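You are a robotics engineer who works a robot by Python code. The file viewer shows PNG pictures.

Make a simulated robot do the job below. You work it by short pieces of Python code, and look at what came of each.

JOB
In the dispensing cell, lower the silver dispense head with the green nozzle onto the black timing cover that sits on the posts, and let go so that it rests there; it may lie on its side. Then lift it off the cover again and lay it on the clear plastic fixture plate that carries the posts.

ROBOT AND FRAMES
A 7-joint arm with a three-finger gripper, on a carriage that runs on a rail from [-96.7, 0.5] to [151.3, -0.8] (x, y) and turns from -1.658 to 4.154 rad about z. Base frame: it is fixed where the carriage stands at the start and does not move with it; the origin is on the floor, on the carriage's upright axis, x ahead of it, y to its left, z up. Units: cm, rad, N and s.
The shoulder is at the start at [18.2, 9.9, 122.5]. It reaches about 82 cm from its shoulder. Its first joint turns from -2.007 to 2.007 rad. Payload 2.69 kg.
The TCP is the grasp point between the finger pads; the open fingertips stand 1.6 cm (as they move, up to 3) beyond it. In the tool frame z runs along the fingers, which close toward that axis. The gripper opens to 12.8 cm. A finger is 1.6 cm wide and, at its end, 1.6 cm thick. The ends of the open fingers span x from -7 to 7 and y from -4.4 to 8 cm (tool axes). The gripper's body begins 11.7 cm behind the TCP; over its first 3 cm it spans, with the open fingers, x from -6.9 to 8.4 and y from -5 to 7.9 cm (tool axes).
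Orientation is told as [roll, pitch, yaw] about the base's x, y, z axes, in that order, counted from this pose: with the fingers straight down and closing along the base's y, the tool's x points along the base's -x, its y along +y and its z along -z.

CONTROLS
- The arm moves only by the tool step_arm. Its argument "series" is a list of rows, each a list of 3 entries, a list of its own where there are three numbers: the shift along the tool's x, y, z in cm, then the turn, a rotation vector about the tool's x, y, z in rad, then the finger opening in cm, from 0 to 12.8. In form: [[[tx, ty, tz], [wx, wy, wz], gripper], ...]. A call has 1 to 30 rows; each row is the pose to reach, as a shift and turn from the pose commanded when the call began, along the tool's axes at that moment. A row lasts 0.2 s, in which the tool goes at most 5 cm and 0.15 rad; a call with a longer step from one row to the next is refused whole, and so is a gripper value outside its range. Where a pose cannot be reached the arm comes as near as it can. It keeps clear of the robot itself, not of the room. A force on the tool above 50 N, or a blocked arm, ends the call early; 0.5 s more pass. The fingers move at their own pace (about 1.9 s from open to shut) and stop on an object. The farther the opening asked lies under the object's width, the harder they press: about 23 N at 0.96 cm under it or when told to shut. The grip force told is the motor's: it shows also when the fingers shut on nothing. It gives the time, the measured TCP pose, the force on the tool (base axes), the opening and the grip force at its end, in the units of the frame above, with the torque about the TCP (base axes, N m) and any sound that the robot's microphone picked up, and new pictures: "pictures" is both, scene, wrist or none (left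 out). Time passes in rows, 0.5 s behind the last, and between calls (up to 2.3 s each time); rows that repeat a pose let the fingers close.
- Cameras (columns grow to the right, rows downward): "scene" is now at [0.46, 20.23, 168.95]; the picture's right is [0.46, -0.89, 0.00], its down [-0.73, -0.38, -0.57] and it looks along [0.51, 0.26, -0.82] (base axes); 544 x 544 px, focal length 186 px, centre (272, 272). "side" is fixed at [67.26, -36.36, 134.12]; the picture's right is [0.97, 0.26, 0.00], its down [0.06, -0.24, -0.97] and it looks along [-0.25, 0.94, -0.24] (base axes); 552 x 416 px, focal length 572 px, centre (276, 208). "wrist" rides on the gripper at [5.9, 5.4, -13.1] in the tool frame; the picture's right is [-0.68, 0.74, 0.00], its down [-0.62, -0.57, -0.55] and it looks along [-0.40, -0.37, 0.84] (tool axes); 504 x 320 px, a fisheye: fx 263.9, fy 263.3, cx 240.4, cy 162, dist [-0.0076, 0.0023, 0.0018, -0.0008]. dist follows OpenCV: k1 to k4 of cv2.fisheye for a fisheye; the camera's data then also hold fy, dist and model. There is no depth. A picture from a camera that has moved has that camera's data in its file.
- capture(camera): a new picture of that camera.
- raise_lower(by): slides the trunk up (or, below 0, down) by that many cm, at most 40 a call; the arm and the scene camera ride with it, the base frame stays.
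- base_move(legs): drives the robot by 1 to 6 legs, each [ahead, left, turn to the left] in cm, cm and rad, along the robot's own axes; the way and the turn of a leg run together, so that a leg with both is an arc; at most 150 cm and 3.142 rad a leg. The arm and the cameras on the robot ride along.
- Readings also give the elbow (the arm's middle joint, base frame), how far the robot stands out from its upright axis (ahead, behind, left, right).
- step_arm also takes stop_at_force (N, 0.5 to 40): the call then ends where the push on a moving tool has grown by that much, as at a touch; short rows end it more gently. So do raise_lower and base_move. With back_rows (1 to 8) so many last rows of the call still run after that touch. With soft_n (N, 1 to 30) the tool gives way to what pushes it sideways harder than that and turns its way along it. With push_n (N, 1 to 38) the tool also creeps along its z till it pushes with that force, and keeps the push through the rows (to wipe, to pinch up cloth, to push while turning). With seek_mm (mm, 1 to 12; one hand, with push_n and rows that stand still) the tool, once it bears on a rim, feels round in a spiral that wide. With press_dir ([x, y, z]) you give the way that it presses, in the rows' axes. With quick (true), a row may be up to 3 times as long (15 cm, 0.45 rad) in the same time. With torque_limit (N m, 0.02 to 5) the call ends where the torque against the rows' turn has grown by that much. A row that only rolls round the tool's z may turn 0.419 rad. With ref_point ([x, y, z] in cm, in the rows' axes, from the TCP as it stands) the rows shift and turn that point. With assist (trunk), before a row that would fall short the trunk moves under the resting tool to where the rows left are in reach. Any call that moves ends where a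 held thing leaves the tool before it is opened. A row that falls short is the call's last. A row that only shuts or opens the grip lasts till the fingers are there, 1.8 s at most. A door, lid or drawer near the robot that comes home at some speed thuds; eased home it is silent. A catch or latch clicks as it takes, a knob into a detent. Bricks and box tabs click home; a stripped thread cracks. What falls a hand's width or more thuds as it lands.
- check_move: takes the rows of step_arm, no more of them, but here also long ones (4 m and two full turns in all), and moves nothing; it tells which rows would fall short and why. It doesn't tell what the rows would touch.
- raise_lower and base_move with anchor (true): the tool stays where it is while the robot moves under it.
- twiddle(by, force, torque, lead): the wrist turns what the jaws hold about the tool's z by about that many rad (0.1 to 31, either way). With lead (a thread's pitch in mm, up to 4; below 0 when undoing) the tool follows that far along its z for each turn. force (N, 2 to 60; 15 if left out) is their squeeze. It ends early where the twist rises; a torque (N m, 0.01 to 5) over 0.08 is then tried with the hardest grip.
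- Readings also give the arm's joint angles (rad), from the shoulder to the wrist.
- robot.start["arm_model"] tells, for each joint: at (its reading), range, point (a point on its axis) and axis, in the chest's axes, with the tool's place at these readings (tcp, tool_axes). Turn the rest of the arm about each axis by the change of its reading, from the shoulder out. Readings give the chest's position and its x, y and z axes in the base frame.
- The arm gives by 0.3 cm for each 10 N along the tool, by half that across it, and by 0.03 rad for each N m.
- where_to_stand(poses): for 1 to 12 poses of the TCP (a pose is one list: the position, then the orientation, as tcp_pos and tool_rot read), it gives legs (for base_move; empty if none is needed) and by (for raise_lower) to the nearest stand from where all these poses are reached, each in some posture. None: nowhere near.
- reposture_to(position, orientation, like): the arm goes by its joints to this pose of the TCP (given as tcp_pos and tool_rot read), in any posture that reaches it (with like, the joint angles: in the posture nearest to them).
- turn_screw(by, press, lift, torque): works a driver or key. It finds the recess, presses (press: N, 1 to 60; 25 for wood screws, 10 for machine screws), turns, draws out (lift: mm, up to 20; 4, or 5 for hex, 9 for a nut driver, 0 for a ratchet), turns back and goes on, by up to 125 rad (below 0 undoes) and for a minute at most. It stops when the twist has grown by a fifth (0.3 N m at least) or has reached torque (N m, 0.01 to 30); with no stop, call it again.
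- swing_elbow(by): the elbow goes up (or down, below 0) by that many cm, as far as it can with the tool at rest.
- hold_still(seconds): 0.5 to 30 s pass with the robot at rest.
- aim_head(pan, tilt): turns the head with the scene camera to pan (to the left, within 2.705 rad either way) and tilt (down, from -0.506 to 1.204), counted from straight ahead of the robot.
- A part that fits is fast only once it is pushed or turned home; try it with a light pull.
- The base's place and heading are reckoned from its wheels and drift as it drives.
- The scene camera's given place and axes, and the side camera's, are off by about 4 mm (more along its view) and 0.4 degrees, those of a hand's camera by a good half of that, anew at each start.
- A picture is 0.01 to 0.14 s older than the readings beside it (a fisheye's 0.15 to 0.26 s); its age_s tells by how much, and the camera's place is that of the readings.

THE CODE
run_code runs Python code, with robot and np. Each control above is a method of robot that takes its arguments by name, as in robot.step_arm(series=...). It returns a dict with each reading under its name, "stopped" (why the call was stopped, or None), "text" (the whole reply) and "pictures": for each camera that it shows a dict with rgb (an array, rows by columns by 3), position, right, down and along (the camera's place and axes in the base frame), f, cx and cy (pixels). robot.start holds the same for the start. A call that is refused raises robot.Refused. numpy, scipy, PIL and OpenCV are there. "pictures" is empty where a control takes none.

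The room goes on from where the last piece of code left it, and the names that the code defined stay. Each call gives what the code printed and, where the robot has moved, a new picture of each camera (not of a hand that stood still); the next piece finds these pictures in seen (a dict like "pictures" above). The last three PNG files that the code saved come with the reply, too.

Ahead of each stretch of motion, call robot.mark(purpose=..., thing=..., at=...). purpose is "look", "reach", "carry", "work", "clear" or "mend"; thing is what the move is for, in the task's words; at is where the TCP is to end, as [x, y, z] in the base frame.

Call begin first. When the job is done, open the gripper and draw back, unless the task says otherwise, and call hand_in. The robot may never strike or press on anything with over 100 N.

Request:
begin()

```text
The code runs in /workdir/runs/start0.
t: 0.0
tcp_pos: [43.94, 14.13, 129.26]
tool_rot: [0.0, 0.0, -0.001]
force: [-0.4, 0.0, 0.3]
torque: [-0.02, 0.03, 0.03]
opening: 12.8
finger_force: 0.0
joint angles: [-0.679, 0.515, -0.024, 1.578, -0.628, 1.936, -0.466]
elbow: [21.02, 10.4, 153.3]
trunk travel left (down, up): [-86.2, 12.8]
robot x, y, heading: [0.22, 0.31, 0.003]
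stands out: [172.4, 117.7, 25.5, 21.9]
chest position: [-0.06, -0.05, 124.53]
chest axes: [[1.0, 0.0, 0.0], [0.0, 1.0, 0.0], [0.0, 0.0, 1.0]]
head pan, tilt: [0.48, 0.96]
at 0 s; pictures: scene, wrist, side
```

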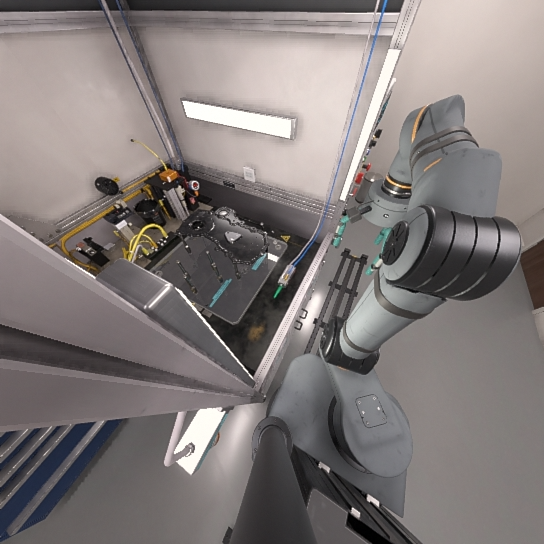

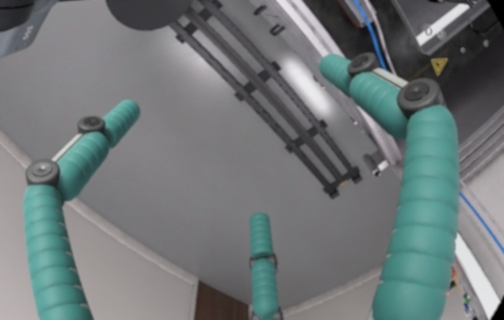

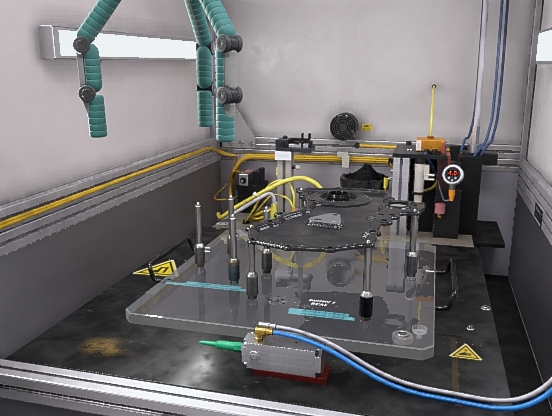

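```python
from PIL import Image
import json
s=robot.start
print(s.keys())
for k,v in s.items():
    if k not in('pictures','text'): print(k,v)
for c,p in s['pictures'].items():
    print(c,{k:v for k,v in p.items() if k!='rgb'})
def up(rgb,box,sc,name):
    im=Image.fromarray(np.asarray(rgb).astype('uint8')).crop(box)
    im=im.resize((int(im.width*sc),int(im.height*sc)),Image.BICUBIC); im.save(name); return im
P0=s['pictures']
up(P0['side']['rgb'],(0,0,552,416),2.5,'side.png')
up(P0['scene']['rgb'],(130,160,370,380),5,'scene.png')
```

```text
dict_keys(['stopped', 'text', 't', 'tcp_pos', 'tool_rot', 'force', 'torque', 'opening', 'finger_force', 'joint angles', 'elbow', 'trunk travel left (down, up)', 'robot x, y, heading', 'stands out', 'chest position', 'chest axes', 'head pan, tilt', 'pictures', 'arm_model'])
stopped None
t 0.0
tcp_pos [43.94, 14.13, 129.26]
tool_rot [0.0, 0.0, -0.001]
force [-0.4, 0.0, 0.3]
torque [-0.02, 0.03, 0.03]
opening 12.8
finger_force 0.0
joint angles [-0.679, 0.515, -0.024, 1.578, -0.628, 1.936, -0.466]
elbow [21.02, 10.4, 153.3]
trunk travel left (down, up) [-86.2, 12.8]
robot x, y, heading [0.22, 0.31, 0.003]
stands out [172.4, 117.7, 25.5, 21.9]
chest position [-0.06, -0.05, 124.53]
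chest axes [[1.0, 0.0, 0.0], [0.0, 1.0, 0.0], [0.0, 0.0, 1.0]]
head pan, tilt [0.48, 0.96]
arm_model {'at': [-0.67858, 0.5154, -0.02426, 1.57725, -0.62849, 1.93627, -0.4653], 'range': [[-1.95477, 1.95477], [-2.35619, 2.35619], [-0.31416, 2.70526], [0.03491, 2.56563], [-2.86234, 2.86234], [-2.86234, 2.86234], [-3.00197, 3.00197]], 'point': [[6.0, 0.0, -10.0], [18.22, 9.85, -2.0], [18.22, 9.85, 0.0], [21.0, 10.31, 28.8], [28.29, 11.51, 32.44], [43.93, 14.09, 32.73], [43.93, 14.09, 25.73]], 'axis': [[0.0, 0.0, -1.0], [0.0, 0.0, -1.0], [-0.1624, 0.9867, 0.0], [-0.1624, 0.9867, 0.0], [0.9866, 0.1624, 0.0179], [0.3887, 0.7738, -0.5001], [0.0001, 0.0001, -1.0]], 'slides': [False, False, False, False, False, False, False], 'tcp': [43.93, 14.09, 4.73], 'tool_axes': [[-1.0, 0.0001, -0.0001], [0.0001, 1.0, 0.0001], [0.0001, 0.0001, -1.0]]}
scene {'position': array([  0.46,  20.23, 168.95]), 'right': array([ 0.4616, -0.8871,  0.    ]), 'down': array([-0.7269, -0.3782, -0.5732]), 'along': array([ 0.5085,  0.2646, -0.8194]), 'f': 185.5, 'cx': 272.0, 'cy': 272.0, 'age_s': 0.031}
wrist {'position': array([ 38.01,  19.52, 142.21]), 'right': array([0.6769, 0.7361, 0.0014]), 'down': array([ 0.6154, -0.5669,  0.5476]), 'along': array([ 0.4039, -0.3698, -0.8368]), 'f': 263.9, 'cx': 240.4, 'cy': 162.0, 'fy': 263.3, 'dist': array([-0.0076,  0.0023,  0.0018, -0.0008]), 'model': 'fisheye', 'age_s': 0.196}
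side {'position': array([ 67.26, -36.36, 134.12]), 'right': array([0.9655, 0.2605, 0.    ]), 'down': array([ 0.0636, -0.2359, -0.9697]), 'along': array([-0.2526,  0.9362, -0.2443]), 'f': 571.5, 'cx': 276.0, 'cy': 208.0, 'age_s': 0.091}
at 0 s; pictures: side.png, scene.png
```

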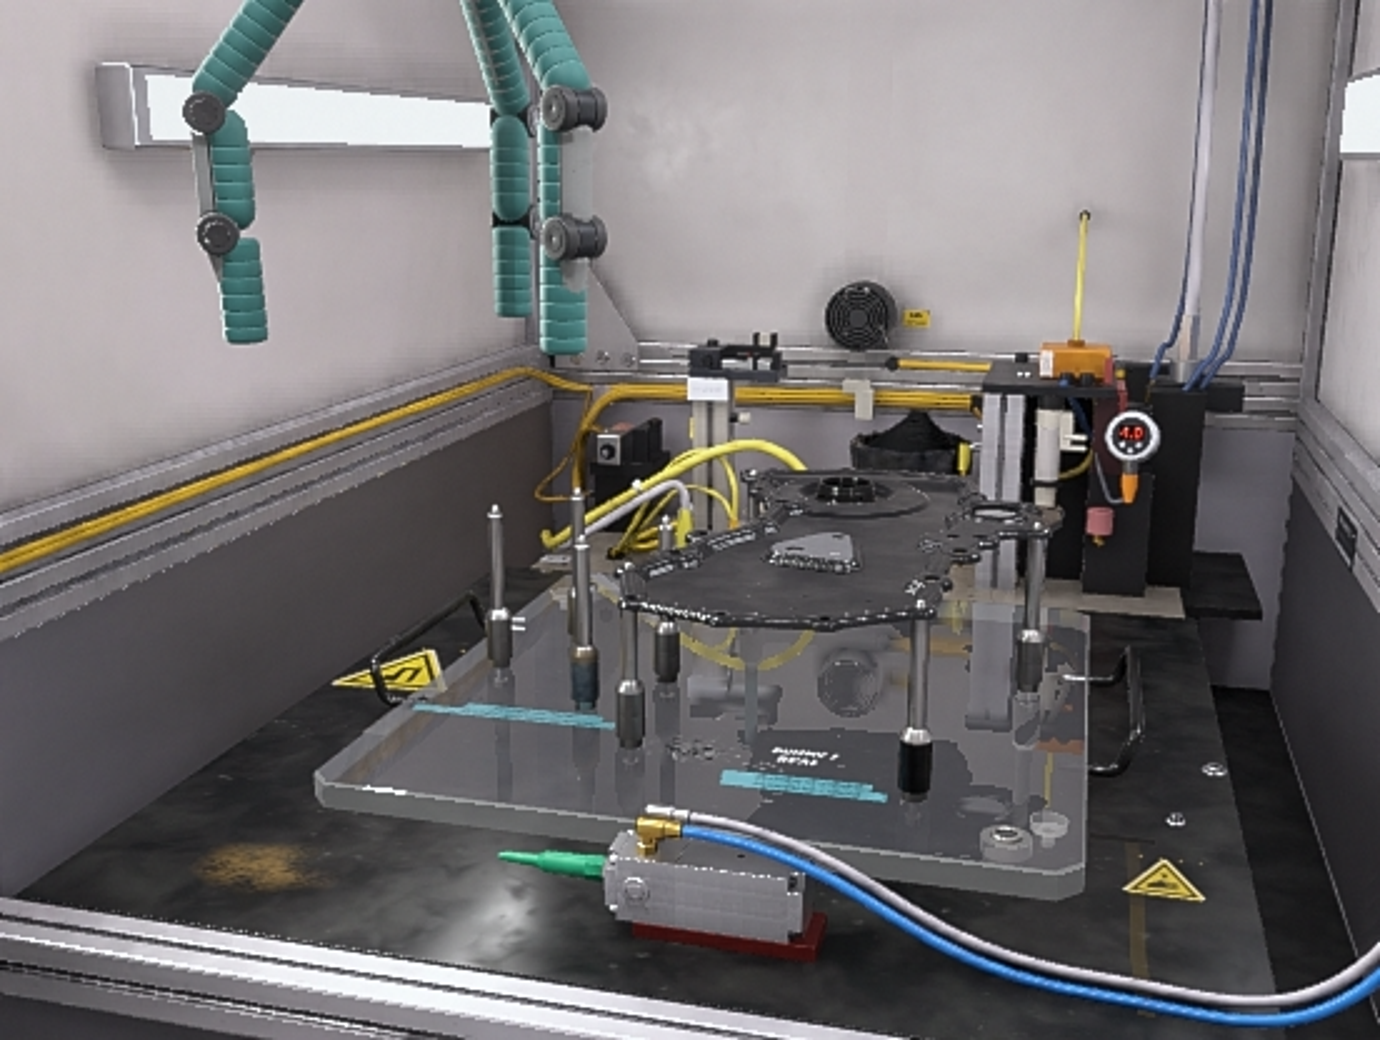

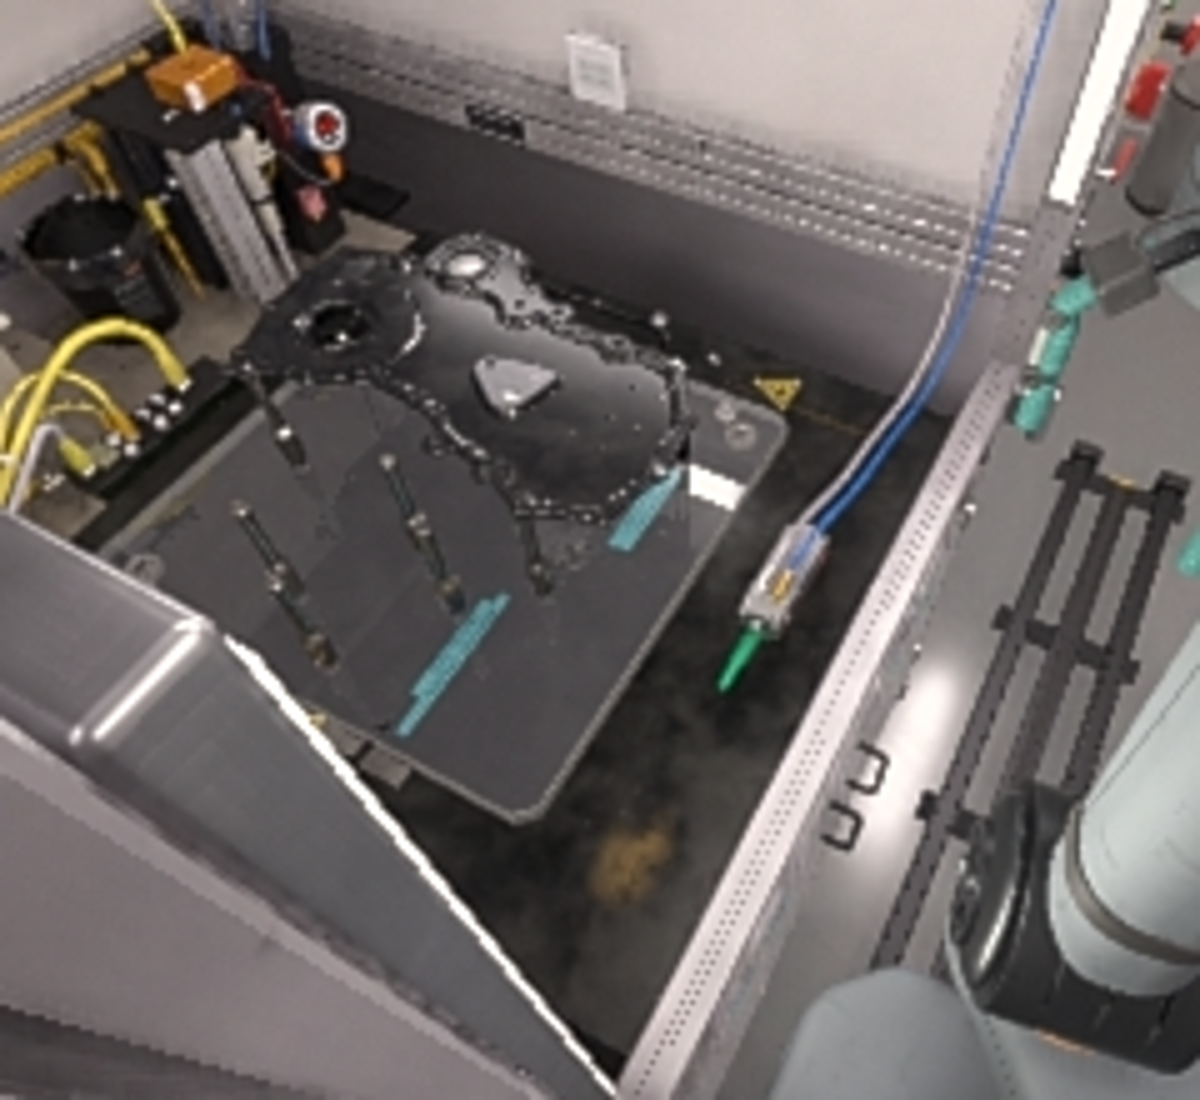

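```python
def avg(cam,n=8):
    ims=[];
    for i in range(n):
        r=robot.capture(camera=cam); p=r['pictures'][cam]; ims.append(p['rgb'].astype(float))
    p=dict(p); p['rgb']=np.mean(ims,0); return p
S0=avg('side'); C0=avg('scene'); W0=avg('wrist',4)
up(S0['rgb'],(180,290,380,410),7,'side.png')
up(C0['rgb'],(255,250,315,310),18,'scene.png')
up(C0['rgb'],(0,0,544,544),2.4,'scene2.png')
print(C0['position'],S0['position'])
```

```text
[  0.46  20.23 168.95] [ 67.26 -36.36 134.12]
at 0 s; pictures: side.png, scene.png, scene2.png
```

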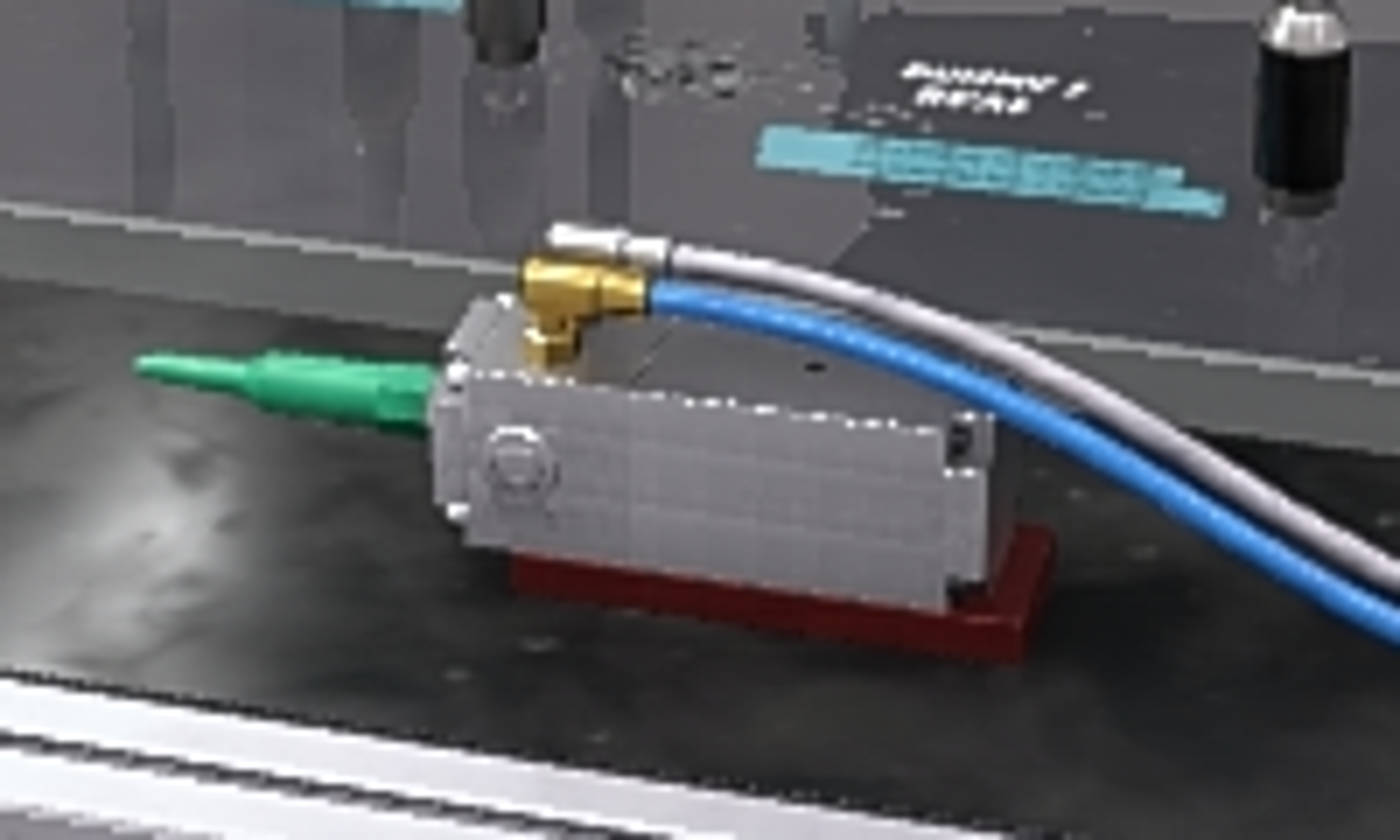

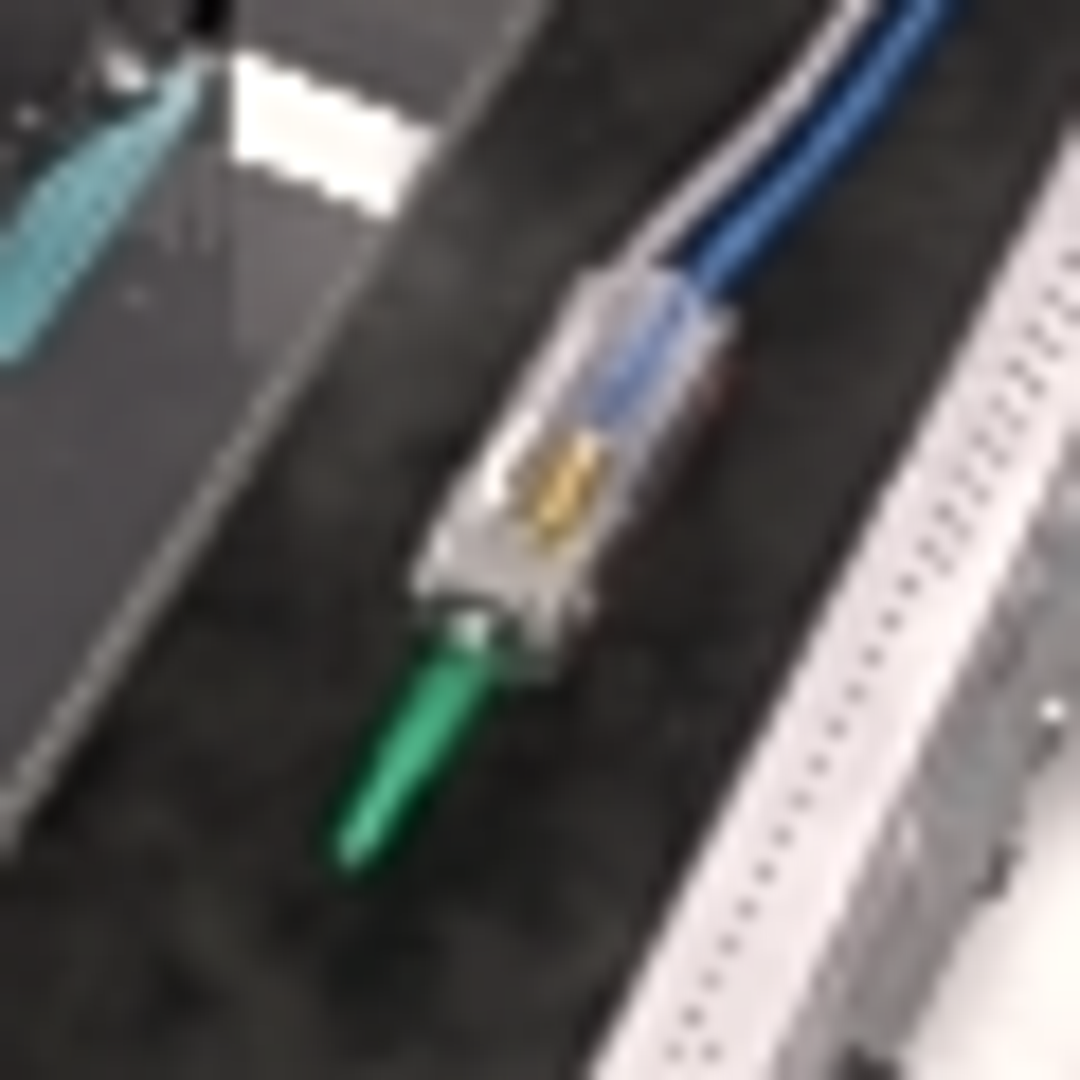

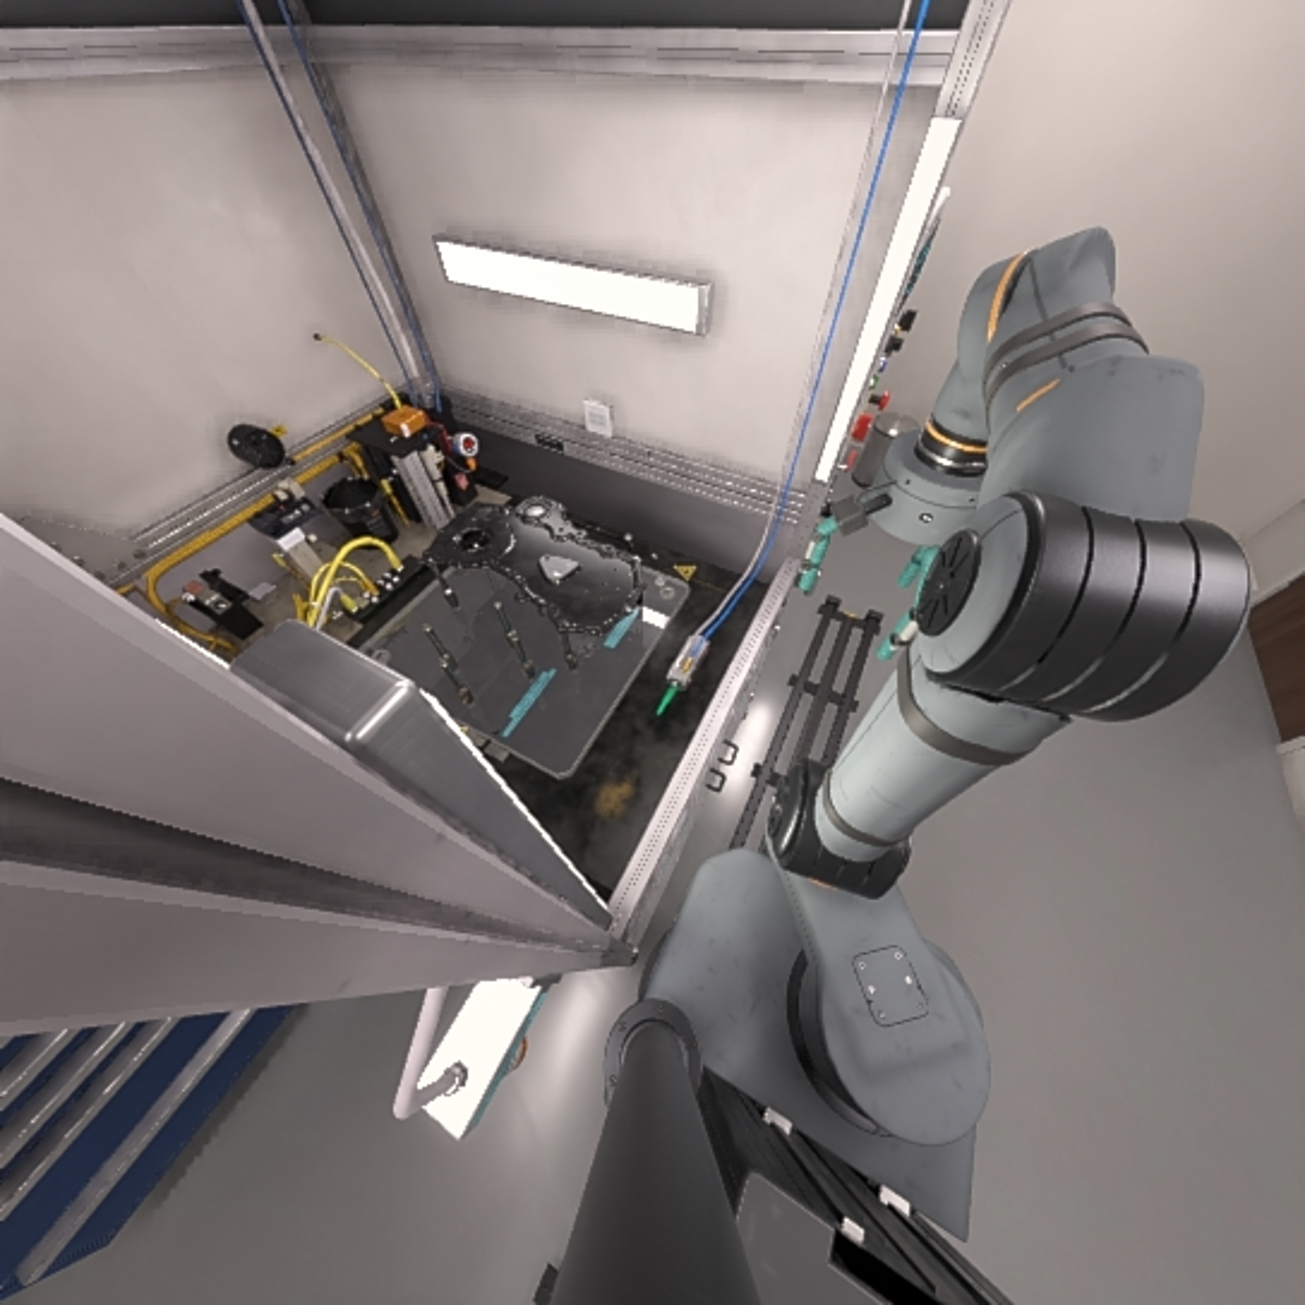

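```python
import cv2
from scipy.spatial.transform import Rotation as Rot
np.set_printoptions(precision=2,suppress=True,linewidth=150)
def ray(p,u,v):
    if p.get('model')=='fisheye':
        K=np.array([[p['f'],0,p['cx']],[0,p['fy'],p['cy']],[0,0,1.]])
        x,y=cv2.fisheye.undistortPoints(np.array([[[u,v]]],float),K,np.array(p['dist'],float))[0,0]
    else:
        x=(u-p['cx'])/p['f']; y=(v-p['cy'])/p['f']
    d=x*np.array(p['right'])+y*np.array(p['down'])+np.array(p['along'])
    return np.array(p['position'],float),d/np.linalg.norm(d)
def proj(p,X):
    d=np.atleast_2d(np.array(X,float))-p['position']
    c=np.stack([d@p['right'],d@p['down'],d@p['along']],1)
    if p.get('model')=='fisheye':
        r=np.hypot(c[:,0],c[:,1]); th=np.arctan2(r,c[:,2]); k=p['dist']
        td=th*(1+k[0]*th**2+k[1]*th**4+k[2]*th**6+k[3]*th**8)
        return np.stack([p['cx']+p['f']*td*c[:,0]/r,p['cy']+p['fy']*td*c[:,1]/r],1)
    return np.stack([p['cx']+p['f']*c[:,0]/c[:,2],p['cy']+p['f']*c[:,1]/c[:,2]],1)
def tri(*obs):
    A=np.zeros((3,3));b=np.zeros(3);rs=[]
    for p,u,v in obs:
        o,d=ray(p,u,v);M=np.eye(3)-np.outer(d,d);A+=M;b+=M@o;rs.append((o,M))
    X=np.linalg.solve(A,b)
    return X,np.array([np.linalg.norm(M@(X-o)) for o,M in rs])
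def onz(p,u,v,z,ax=2):
    o,d=ray(p,u,v);return o+d*(z-o[ax])/d[ax]
s7=lambda x,y:(S0,180+x/7,290+y/7)
c18=lambda x,y:(C0,255+x/18,250+y/18)
s25=lambda x,y:(S0,x/2.5,y/2.5)
c5=lambda x,y:(C0,130+x/5,160+y/5)
c24=lambda x,y:(C0,x/2.4,y/2.4)
for n,o in dict(tip=(s7(135,365),c18(345,868)),brass=(s7(648,297),c18(590,435)),
  topbackfront=(s7(985,425),c18(735,318)),
  plateFL=(s25(322,785),c5(530,818)),plateFR=(s25(1072,868),c5(785,420)),bolt=(s25(1007,835),c5(741,432)),
  tri=(s25(1165,880),c5(780,390)),rust=(s25(260,865),c5(630,860)),gauge=(s25(1133,436),c5(325,125)),
  hole=(s25(853,485),c5(338,322)),hole2=(s25(1000,512),c5(465,263)),boss=(s25(820,547),c5(512,382)),
  tapeL=(s25(722,778),c5(620,547)),tape2L=(s25(416,707),c5(403,732)),postA=(s25(582,538),c5(388,460)),postAb=(s25(585,705),c5(455,605)),
  postB=(s25(494,508),c5(240,510)),postC=(s25(577,490),c5(240,510)),postcovb=(s25(629,745),c5(545,590)),postcovt=(s25(628,597),c5(517,505))).items():
    print(n,*tri(*o))
```

```text
tip [35.22 37.23 93.  ] [0.09 0.09]
brass [47.32 36.24 96.85] [0.2 0.2]
topbackfront [54.24 34.97 95.24] [0.28 0.28]
plateFL [17.8  46.67 91.32] [0.2 0.2]
plateFR [69.1 46.4 92.2] [0.01 0.01]
bolt [65.08 49.95 92.21] [0.08 0.08]
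tri [74.77 49.55 90.52] [0.02 0.02]
rust [18.74 37.35 90.12] [0.06 0.06]
gauge [ 73.47 110.24 107.63] [0.17 0.17]
hole [ 48.69  87.95 105.72] [0.23 0.23]
hole2 [ 62.08  81.92 105.69] [0.01 0.01]
boss [ 49.52  67.24 105.63] [0.01 0.01]
tapeL [45.29 53.91 92.08] [0.07 0.07]
tape2L [18.69 60.64 92.12] [0.13 0.13]
postA [ 32.45  67.56 107.17] [2.82 2.82]
postAb [31.61 64.43 92.24] [0.23 0.23]
postB [ 22.32  74.44 107.41] [2.98 2.98]
postC [ 25.7   79.11 105.91] [0.16 0.16]
postcovb [37.28 57.74 92.13] [0.12 0.12]
postcovt [ 37.5   58.77 103.77] [0.75 0.75]
at 0 s; pictures: none, as the robot has not moved
```

```python
from PIL import ImageDraw
def ortho(p,z,xr,yr,sc=14,name=None,step=5):
    xs=np.arange(xr[0],xr[1],1/sc)+.5/sc; ys=np.arange(yr[1],yr[0],-1/sc)-.5/sc
    X,Y=np.meshgrid(xs,ys); uv=proj(p,np.stack([X.ravel(),Y.ravel(),np.full(X.size,z)],1))-0.5
    im=cv2.remap(np.asarray(p['rgb']).astype('float32'),uv[:,0].reshape(X.shape).astype('float32'),uv[:,1].reshape(X.shape).astype('float32'),cv2.INTER_CUBIC)
    im=Image.fromarray((255*(np.clip(im,0,255)/255)**0.7).astype('uint8')); d=ImageDraw.Draw(im,'RGBA')
    for x in range(int(np.ceil(xr[0]/step)*step),xr[1],step):
        d.line([((x-xr[0])*sc,0),((x-xr[0])*sc,im.height)],fill=(255,255,0,70)); d.text(((x-xr[0])*sc+2,2),str(x),fill=(255,0,0,255))
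    for y in range(int(np.ceil(yr[0]/step)*step),yr[1],step):
        d.line([(0,(yr[1]-y)*sc),(im.width,(yr[1]-y)*sc)],fill=(255,255,0,70)); d.text((2,(yr[1]-y)*sc+2),str(y),fill=(255,0,0,255))
    if name: im.save(name)
    return im
ortho(C0,92.2,(0,90),(20,100),14,'a.png')
ortho(C0,104.5,(20,80),(45,100),20,'b.png')
up(S0['rgb'],(180,170,440,330),5.5,'c.png')
```

```text
at 0 s; pictures: a.png, b.png, c.png
```

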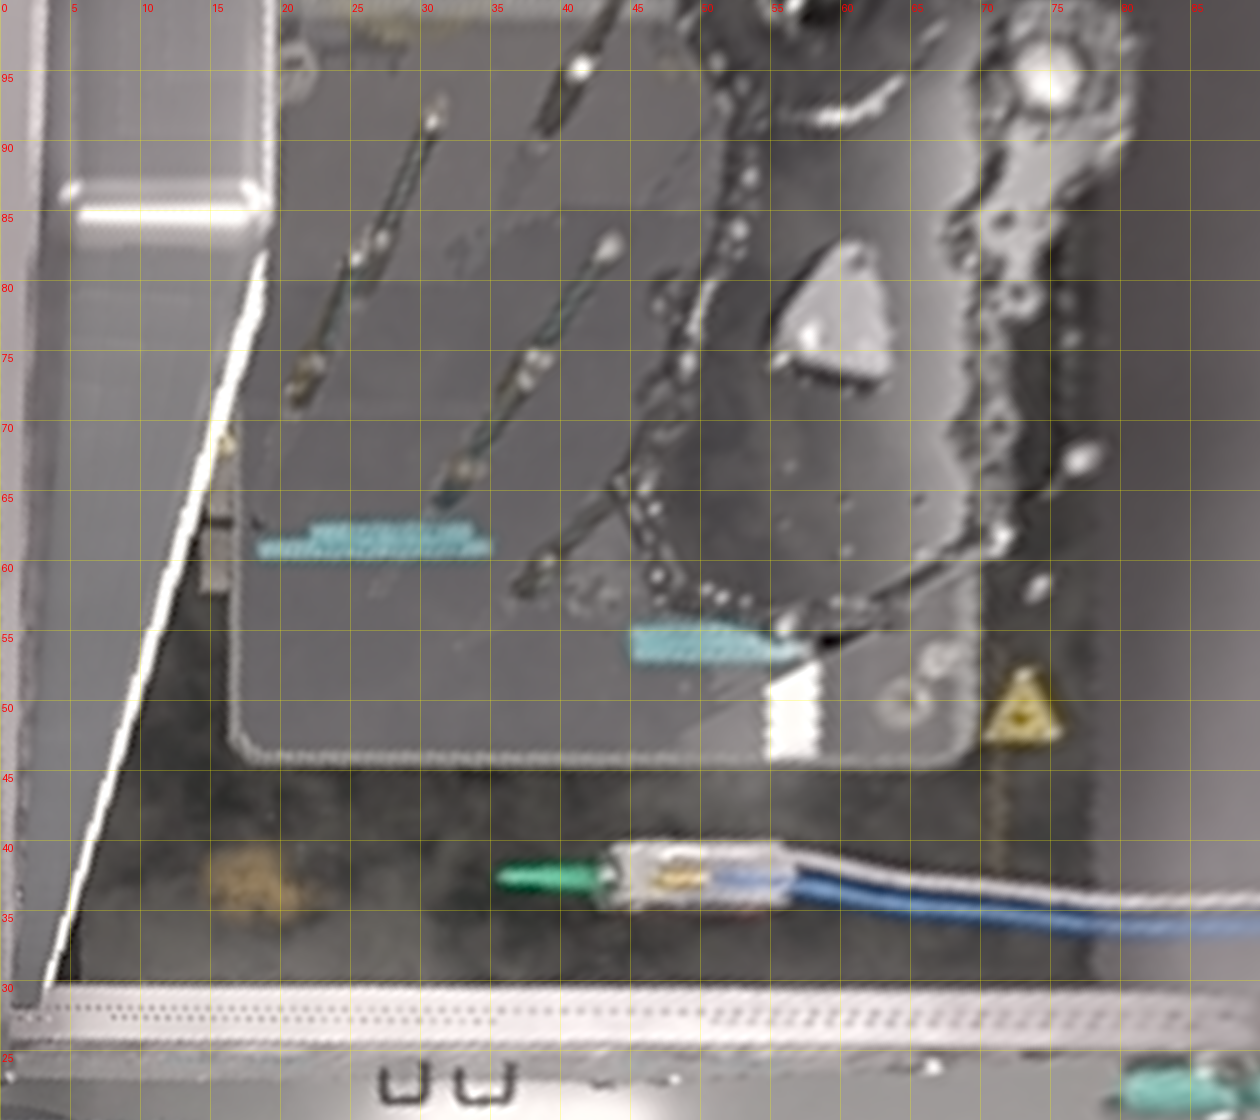

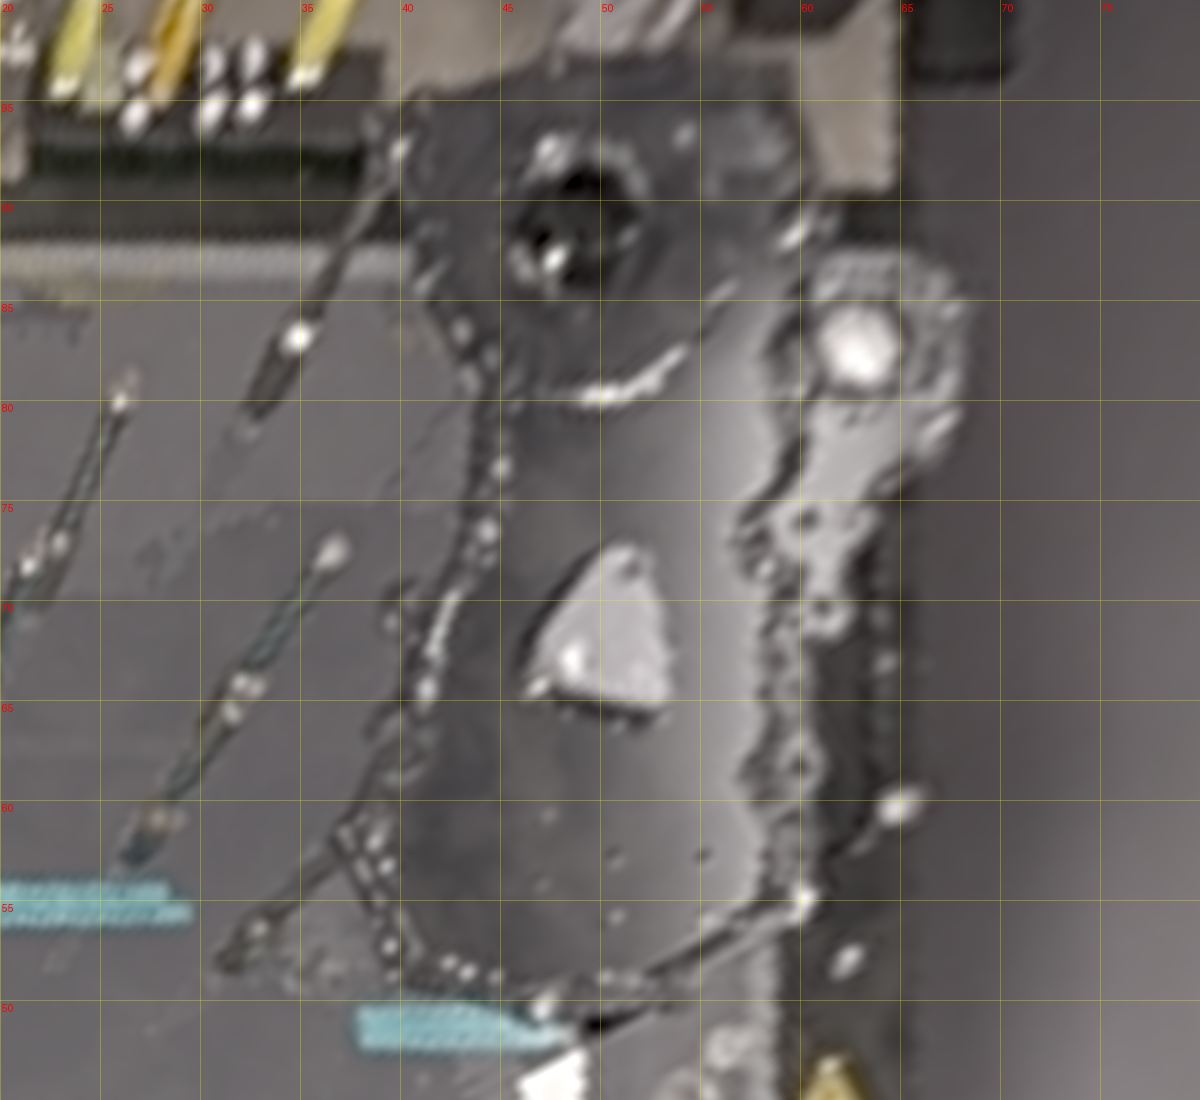

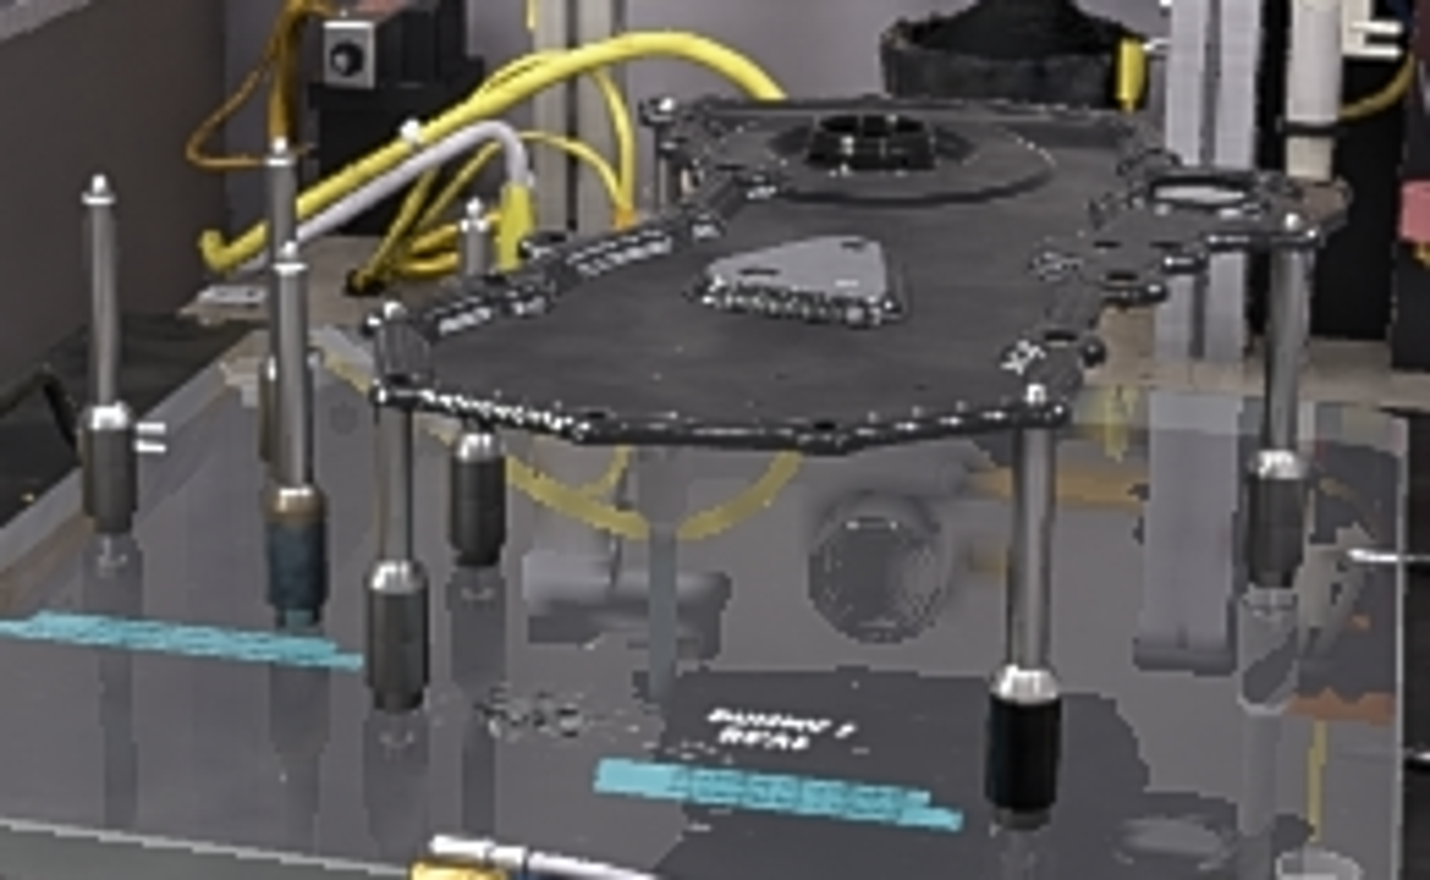

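```python
print('head front face on y=35.0')
for n,q in dict(tl=(468,372),bl=(468,545),tr=(945,430),br=(945,610),endt=(985,428),redbl=(513,592),redbr=(1022,662),redtr=(1025,622),plug=(515,462)).items():
    print(n,onz(*s7(*q),35.0,1), onz(*s7(*q),90.0,2))
print('red far', onz(*s7(1055,530),91.1))
print('rail far edge',[onz(*s25(*q),29.7,1) for q in [(0,900),(600,980),(1000,1035)]])
print('right post',[onz(*c24(*q),27,1) for q in [(795,560),(825,480),(945,120),(985,0)]])
print('chest',[onz(*c24(*q),112) for q in [(645,975),(700,870),(740,850)]])
print('lamp left',[onz(*s25(*q),3,0) for q in [(100,65),(105,148)]])
poses=[[48.5,36.2,94,0,0,0],[48.5,36.2,112,0,0,0],[49,56.5,114,0,0,0],[49,56.5,108,0,0,0],[29,50.5,96,0,0,-0.3],[29,50.5,112,0,0,-0.3]]
r=robot.where_to_stand(poses=poses);print(r['text'])
up(W0['rgb'],(0,0,504,320),2.8,'a.png')
```

```text
head front face on y=35.0
tl [43.66 35.   95.15] [40.54 44.42 90.  ]
bl [43.61 35.   91.19] [42.95 36.98 90.  ]
tr [53.64 35.   95.23] [51.81 44.59 90.  ]
br [53.71 35.   91.24] [53.32 37.06 90.  ]
endt [54.45 35.   95.38] [52.67 44.92 90.  ]
redbl [44.58 35.   90.25] [44.45 35.4  90.  ]
redbr [55.3  35.   90.32] [55.22 35.52 90.  ]
redtr [55.34 35.   91.22] [55.   37.03 90.  ]
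plug [44.65 35.   93.24] [42.86 40.66 90.  ]
red far [55.27 38.94 91.1 ]
rail far edge [array([ 5.24, 29.7 , 89.75]), array([44.33, 29.7 , 90.55]), array([65.79, 29.7 , 90.9 ])]
right post [array([91.43, 27.  , 90.09]), array([ 96.57,  27.  , 109.76]), array([ 84.79,  27.  , 162.26]), array([ 83.08,  27.  , 169.86])]
chest [array([ -0.72,  20.53, 112.  ]), array([ 10.97,  19.51, 112.  ]), array([ 15.15,  16.16, 112.  ])]
lamp left [array([  3.  ,  50.12, 140.29]), array([  3.  ,  49.8 , 134.91])]
legs: [[23.02, -0.11, 0.0], [0.0, 0.0, 0.262]]
by: 10.0
at 0 s; pictures: scene, wrist, side, a.png
```

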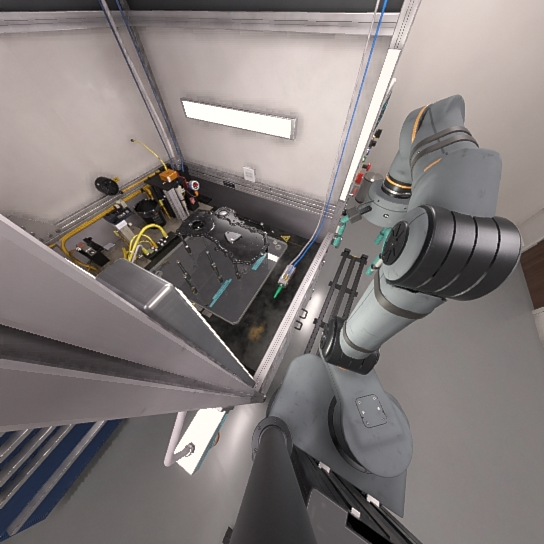

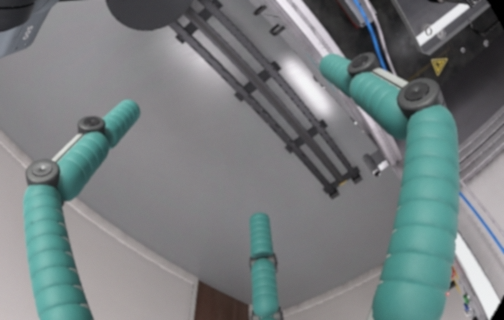

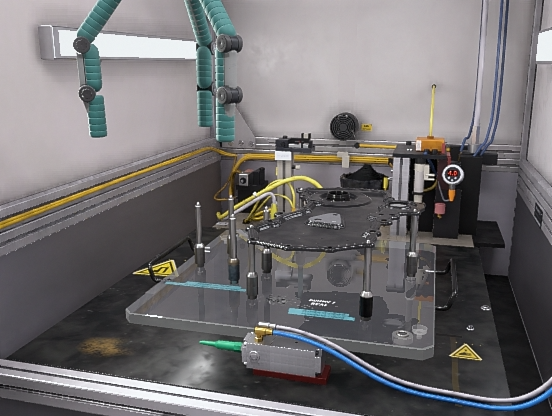

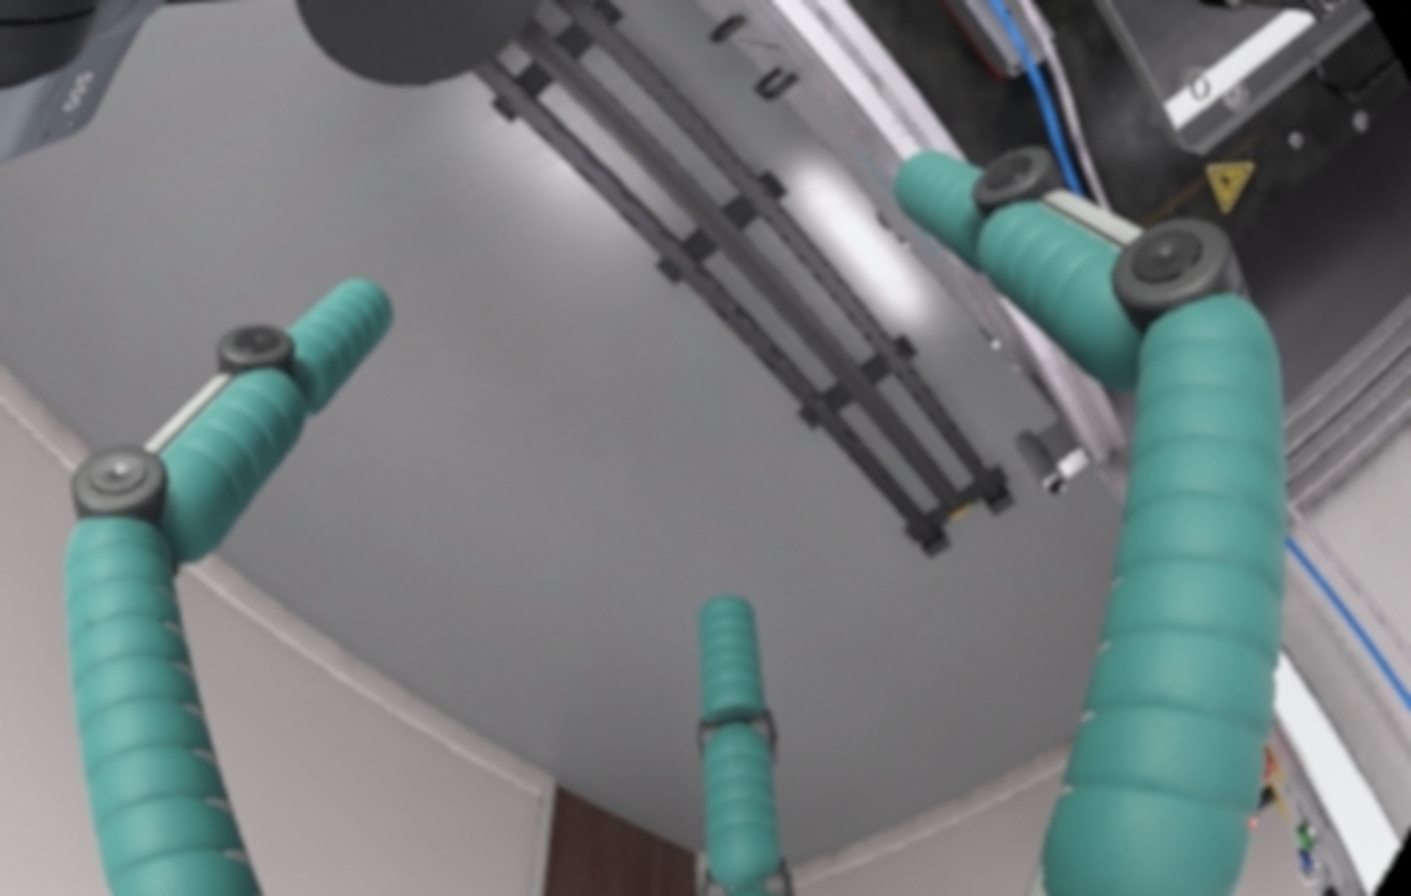

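```python
R0=np.diag([-1.,1,-1])
def Rof(rpy): return Rot.from_euler('xyz',rpy).as_matrix()@R0
cmd_p=np.array(s['tcp_pos'],float); cmd_R=Rof(s['tool_rot'])
def row(p,R,g,p0=None,Rr=None):
    p0=cmd_p if p0 is None else p0; Rr=cmd_R if Rr is None else Rr
    return [ (Rr.T@(np.array(p,float)-p0)).tolist(), Rot.from_matrix(Rr.T@R).as_rotvec().tolist(), float(g)]
way=[([48.8,36.3,108],0),([48.8,36.3,94],0),([48.8,38,113],0),([49,56.5,113],0),([49,56.5,108],0),([49,56.5,113],0),([32,46,113],-.3),([29,50.5,96],-.3),([29,45,118],-.3)]
for bx,h in [(0,0),(12,0),(18,0),(23,0),(10,0.3),(15,0.3),(23,.26),(12,0.5),(18,.5)]:
    Rz=Rot.from_euler('z',-h).as_matrix()
    rows=[row(Rz@(np.array(p)-[bx,0,0]),Rz@Rof([0,0,y]),9) for p,y in way]
    r=robot.check_move(series=rows); print(bx,h,r['text'].replace('\n',' | ')[:700]);print()
```

```text
0 0 would fall short: row 4, 5, 6, 7 (row 4: the arm is stretched; short by 7.2 cm and 0.0 rad; another posture of the arm reaches the last pose; with assist the robot looks for a place from which the rows are in reach)

12 0 every row is in reach

18 0 every row is in reach

23 0 every row is in reach

10 0.3 every row is in reach

15 0.3 every row is in reach

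23 0.26 every row is in reach

12 0.5 every row is in reach

18 0.5 every row is in reach
at 0 s; pictures: scene, wrist, side
```

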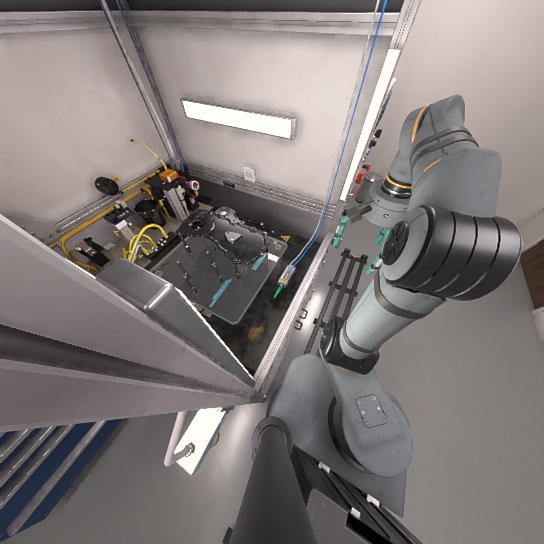

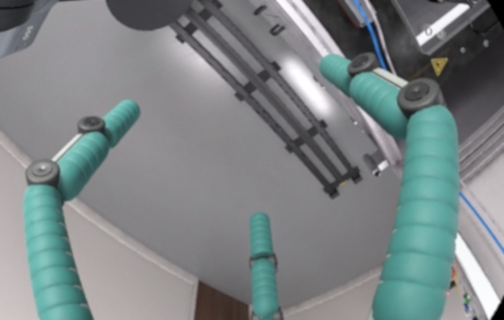

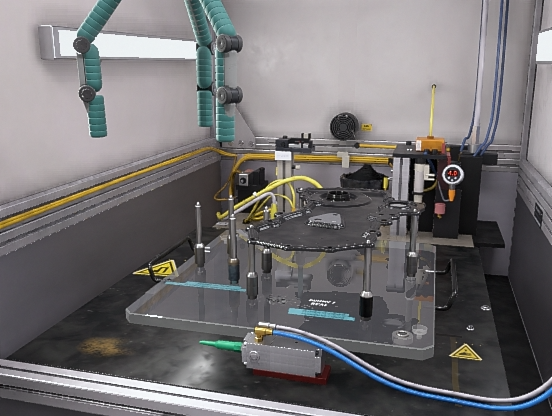

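```python
robot.mark(purpose="reach",thing="silver dispense head with the green nozzle",at=[48.9,36.3,94.2])
r=robot.base_move(legs=[[18,-0.1,0]]);print(r['text'])
```

```text
t: 2.1
tcp_pos: [61.65, 14.27, 129.2]
tool_rot: [0.0, 0.0, 0.006]
force: [-0.2, 0.0, 0.1]
torque: [0.02, -0.02, -0.04]
opening: 12.8
finger_force: 0.1
joint angles: [-0.679, 0.515, -0.024, 1.578, -0.628, 1.937, -0.466]
elbow: [38.81, 10.35, 153.27]
trunk travel left (down, up): [-86.2, 12.8]
robot x, y, heading: [18.01, -0.35, 0.005]
stands out: [154.5, 135.7, 25.5, 21.9]
chest position: [17.94, -0.04, 124.46]
chest axes: [[1.0, 0.0047, 0.0005], [-0.0047, 1.0, 0.0], [-0.0005, 0.0, 1.0]]
head pan, tilt: [0.48, 0.96]
at 2 s; pictures: scene, wrist, side
```

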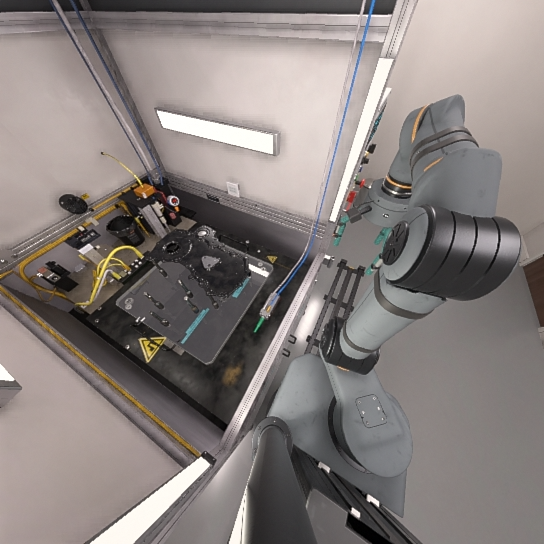

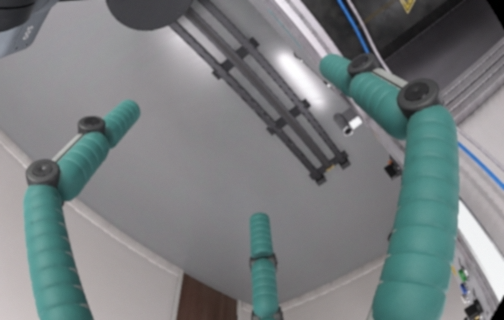

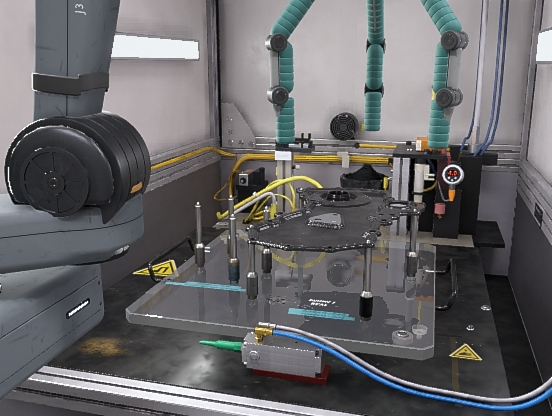

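```python
last=r
C1=avg('scene');S1=avg('side');W1=avg('wrist',3)
print(C1['position'])
ortho(C1,92.2,(5,85),(22,85),16,'a.png')
ortho(C1,104.5,(20,70),(45,85),24,'b.png')
a=ortho(C1,95,(30,65),(30,45),36,None,1); b=ortho(C0,95,(30,65),(30,45),36,None,1)
im=Image.new('RGB',(a.width,a.height*2));im.paste(a,(0,0));im.paste(b,(0,a.height));im.save('c.png')
# fingertips in the side view as a check on that camera
T=np.array(last['tcp_pos']);Rm=Rof(last['tool_rot'])
for f in [(0,7.2,1.6),(6.24,-3.6,1.6),(-6.24,-3.6,1.6)]: print(proj(S1,T+Rm@np.array(f)))
```

```text
[ 18.24  20.18 168.95]
[[372.05 131.22]]
[[285.66 143.11]]
[[437.93 148.46]]
at 2 s; pictures: a.png, b.png, c.png
```

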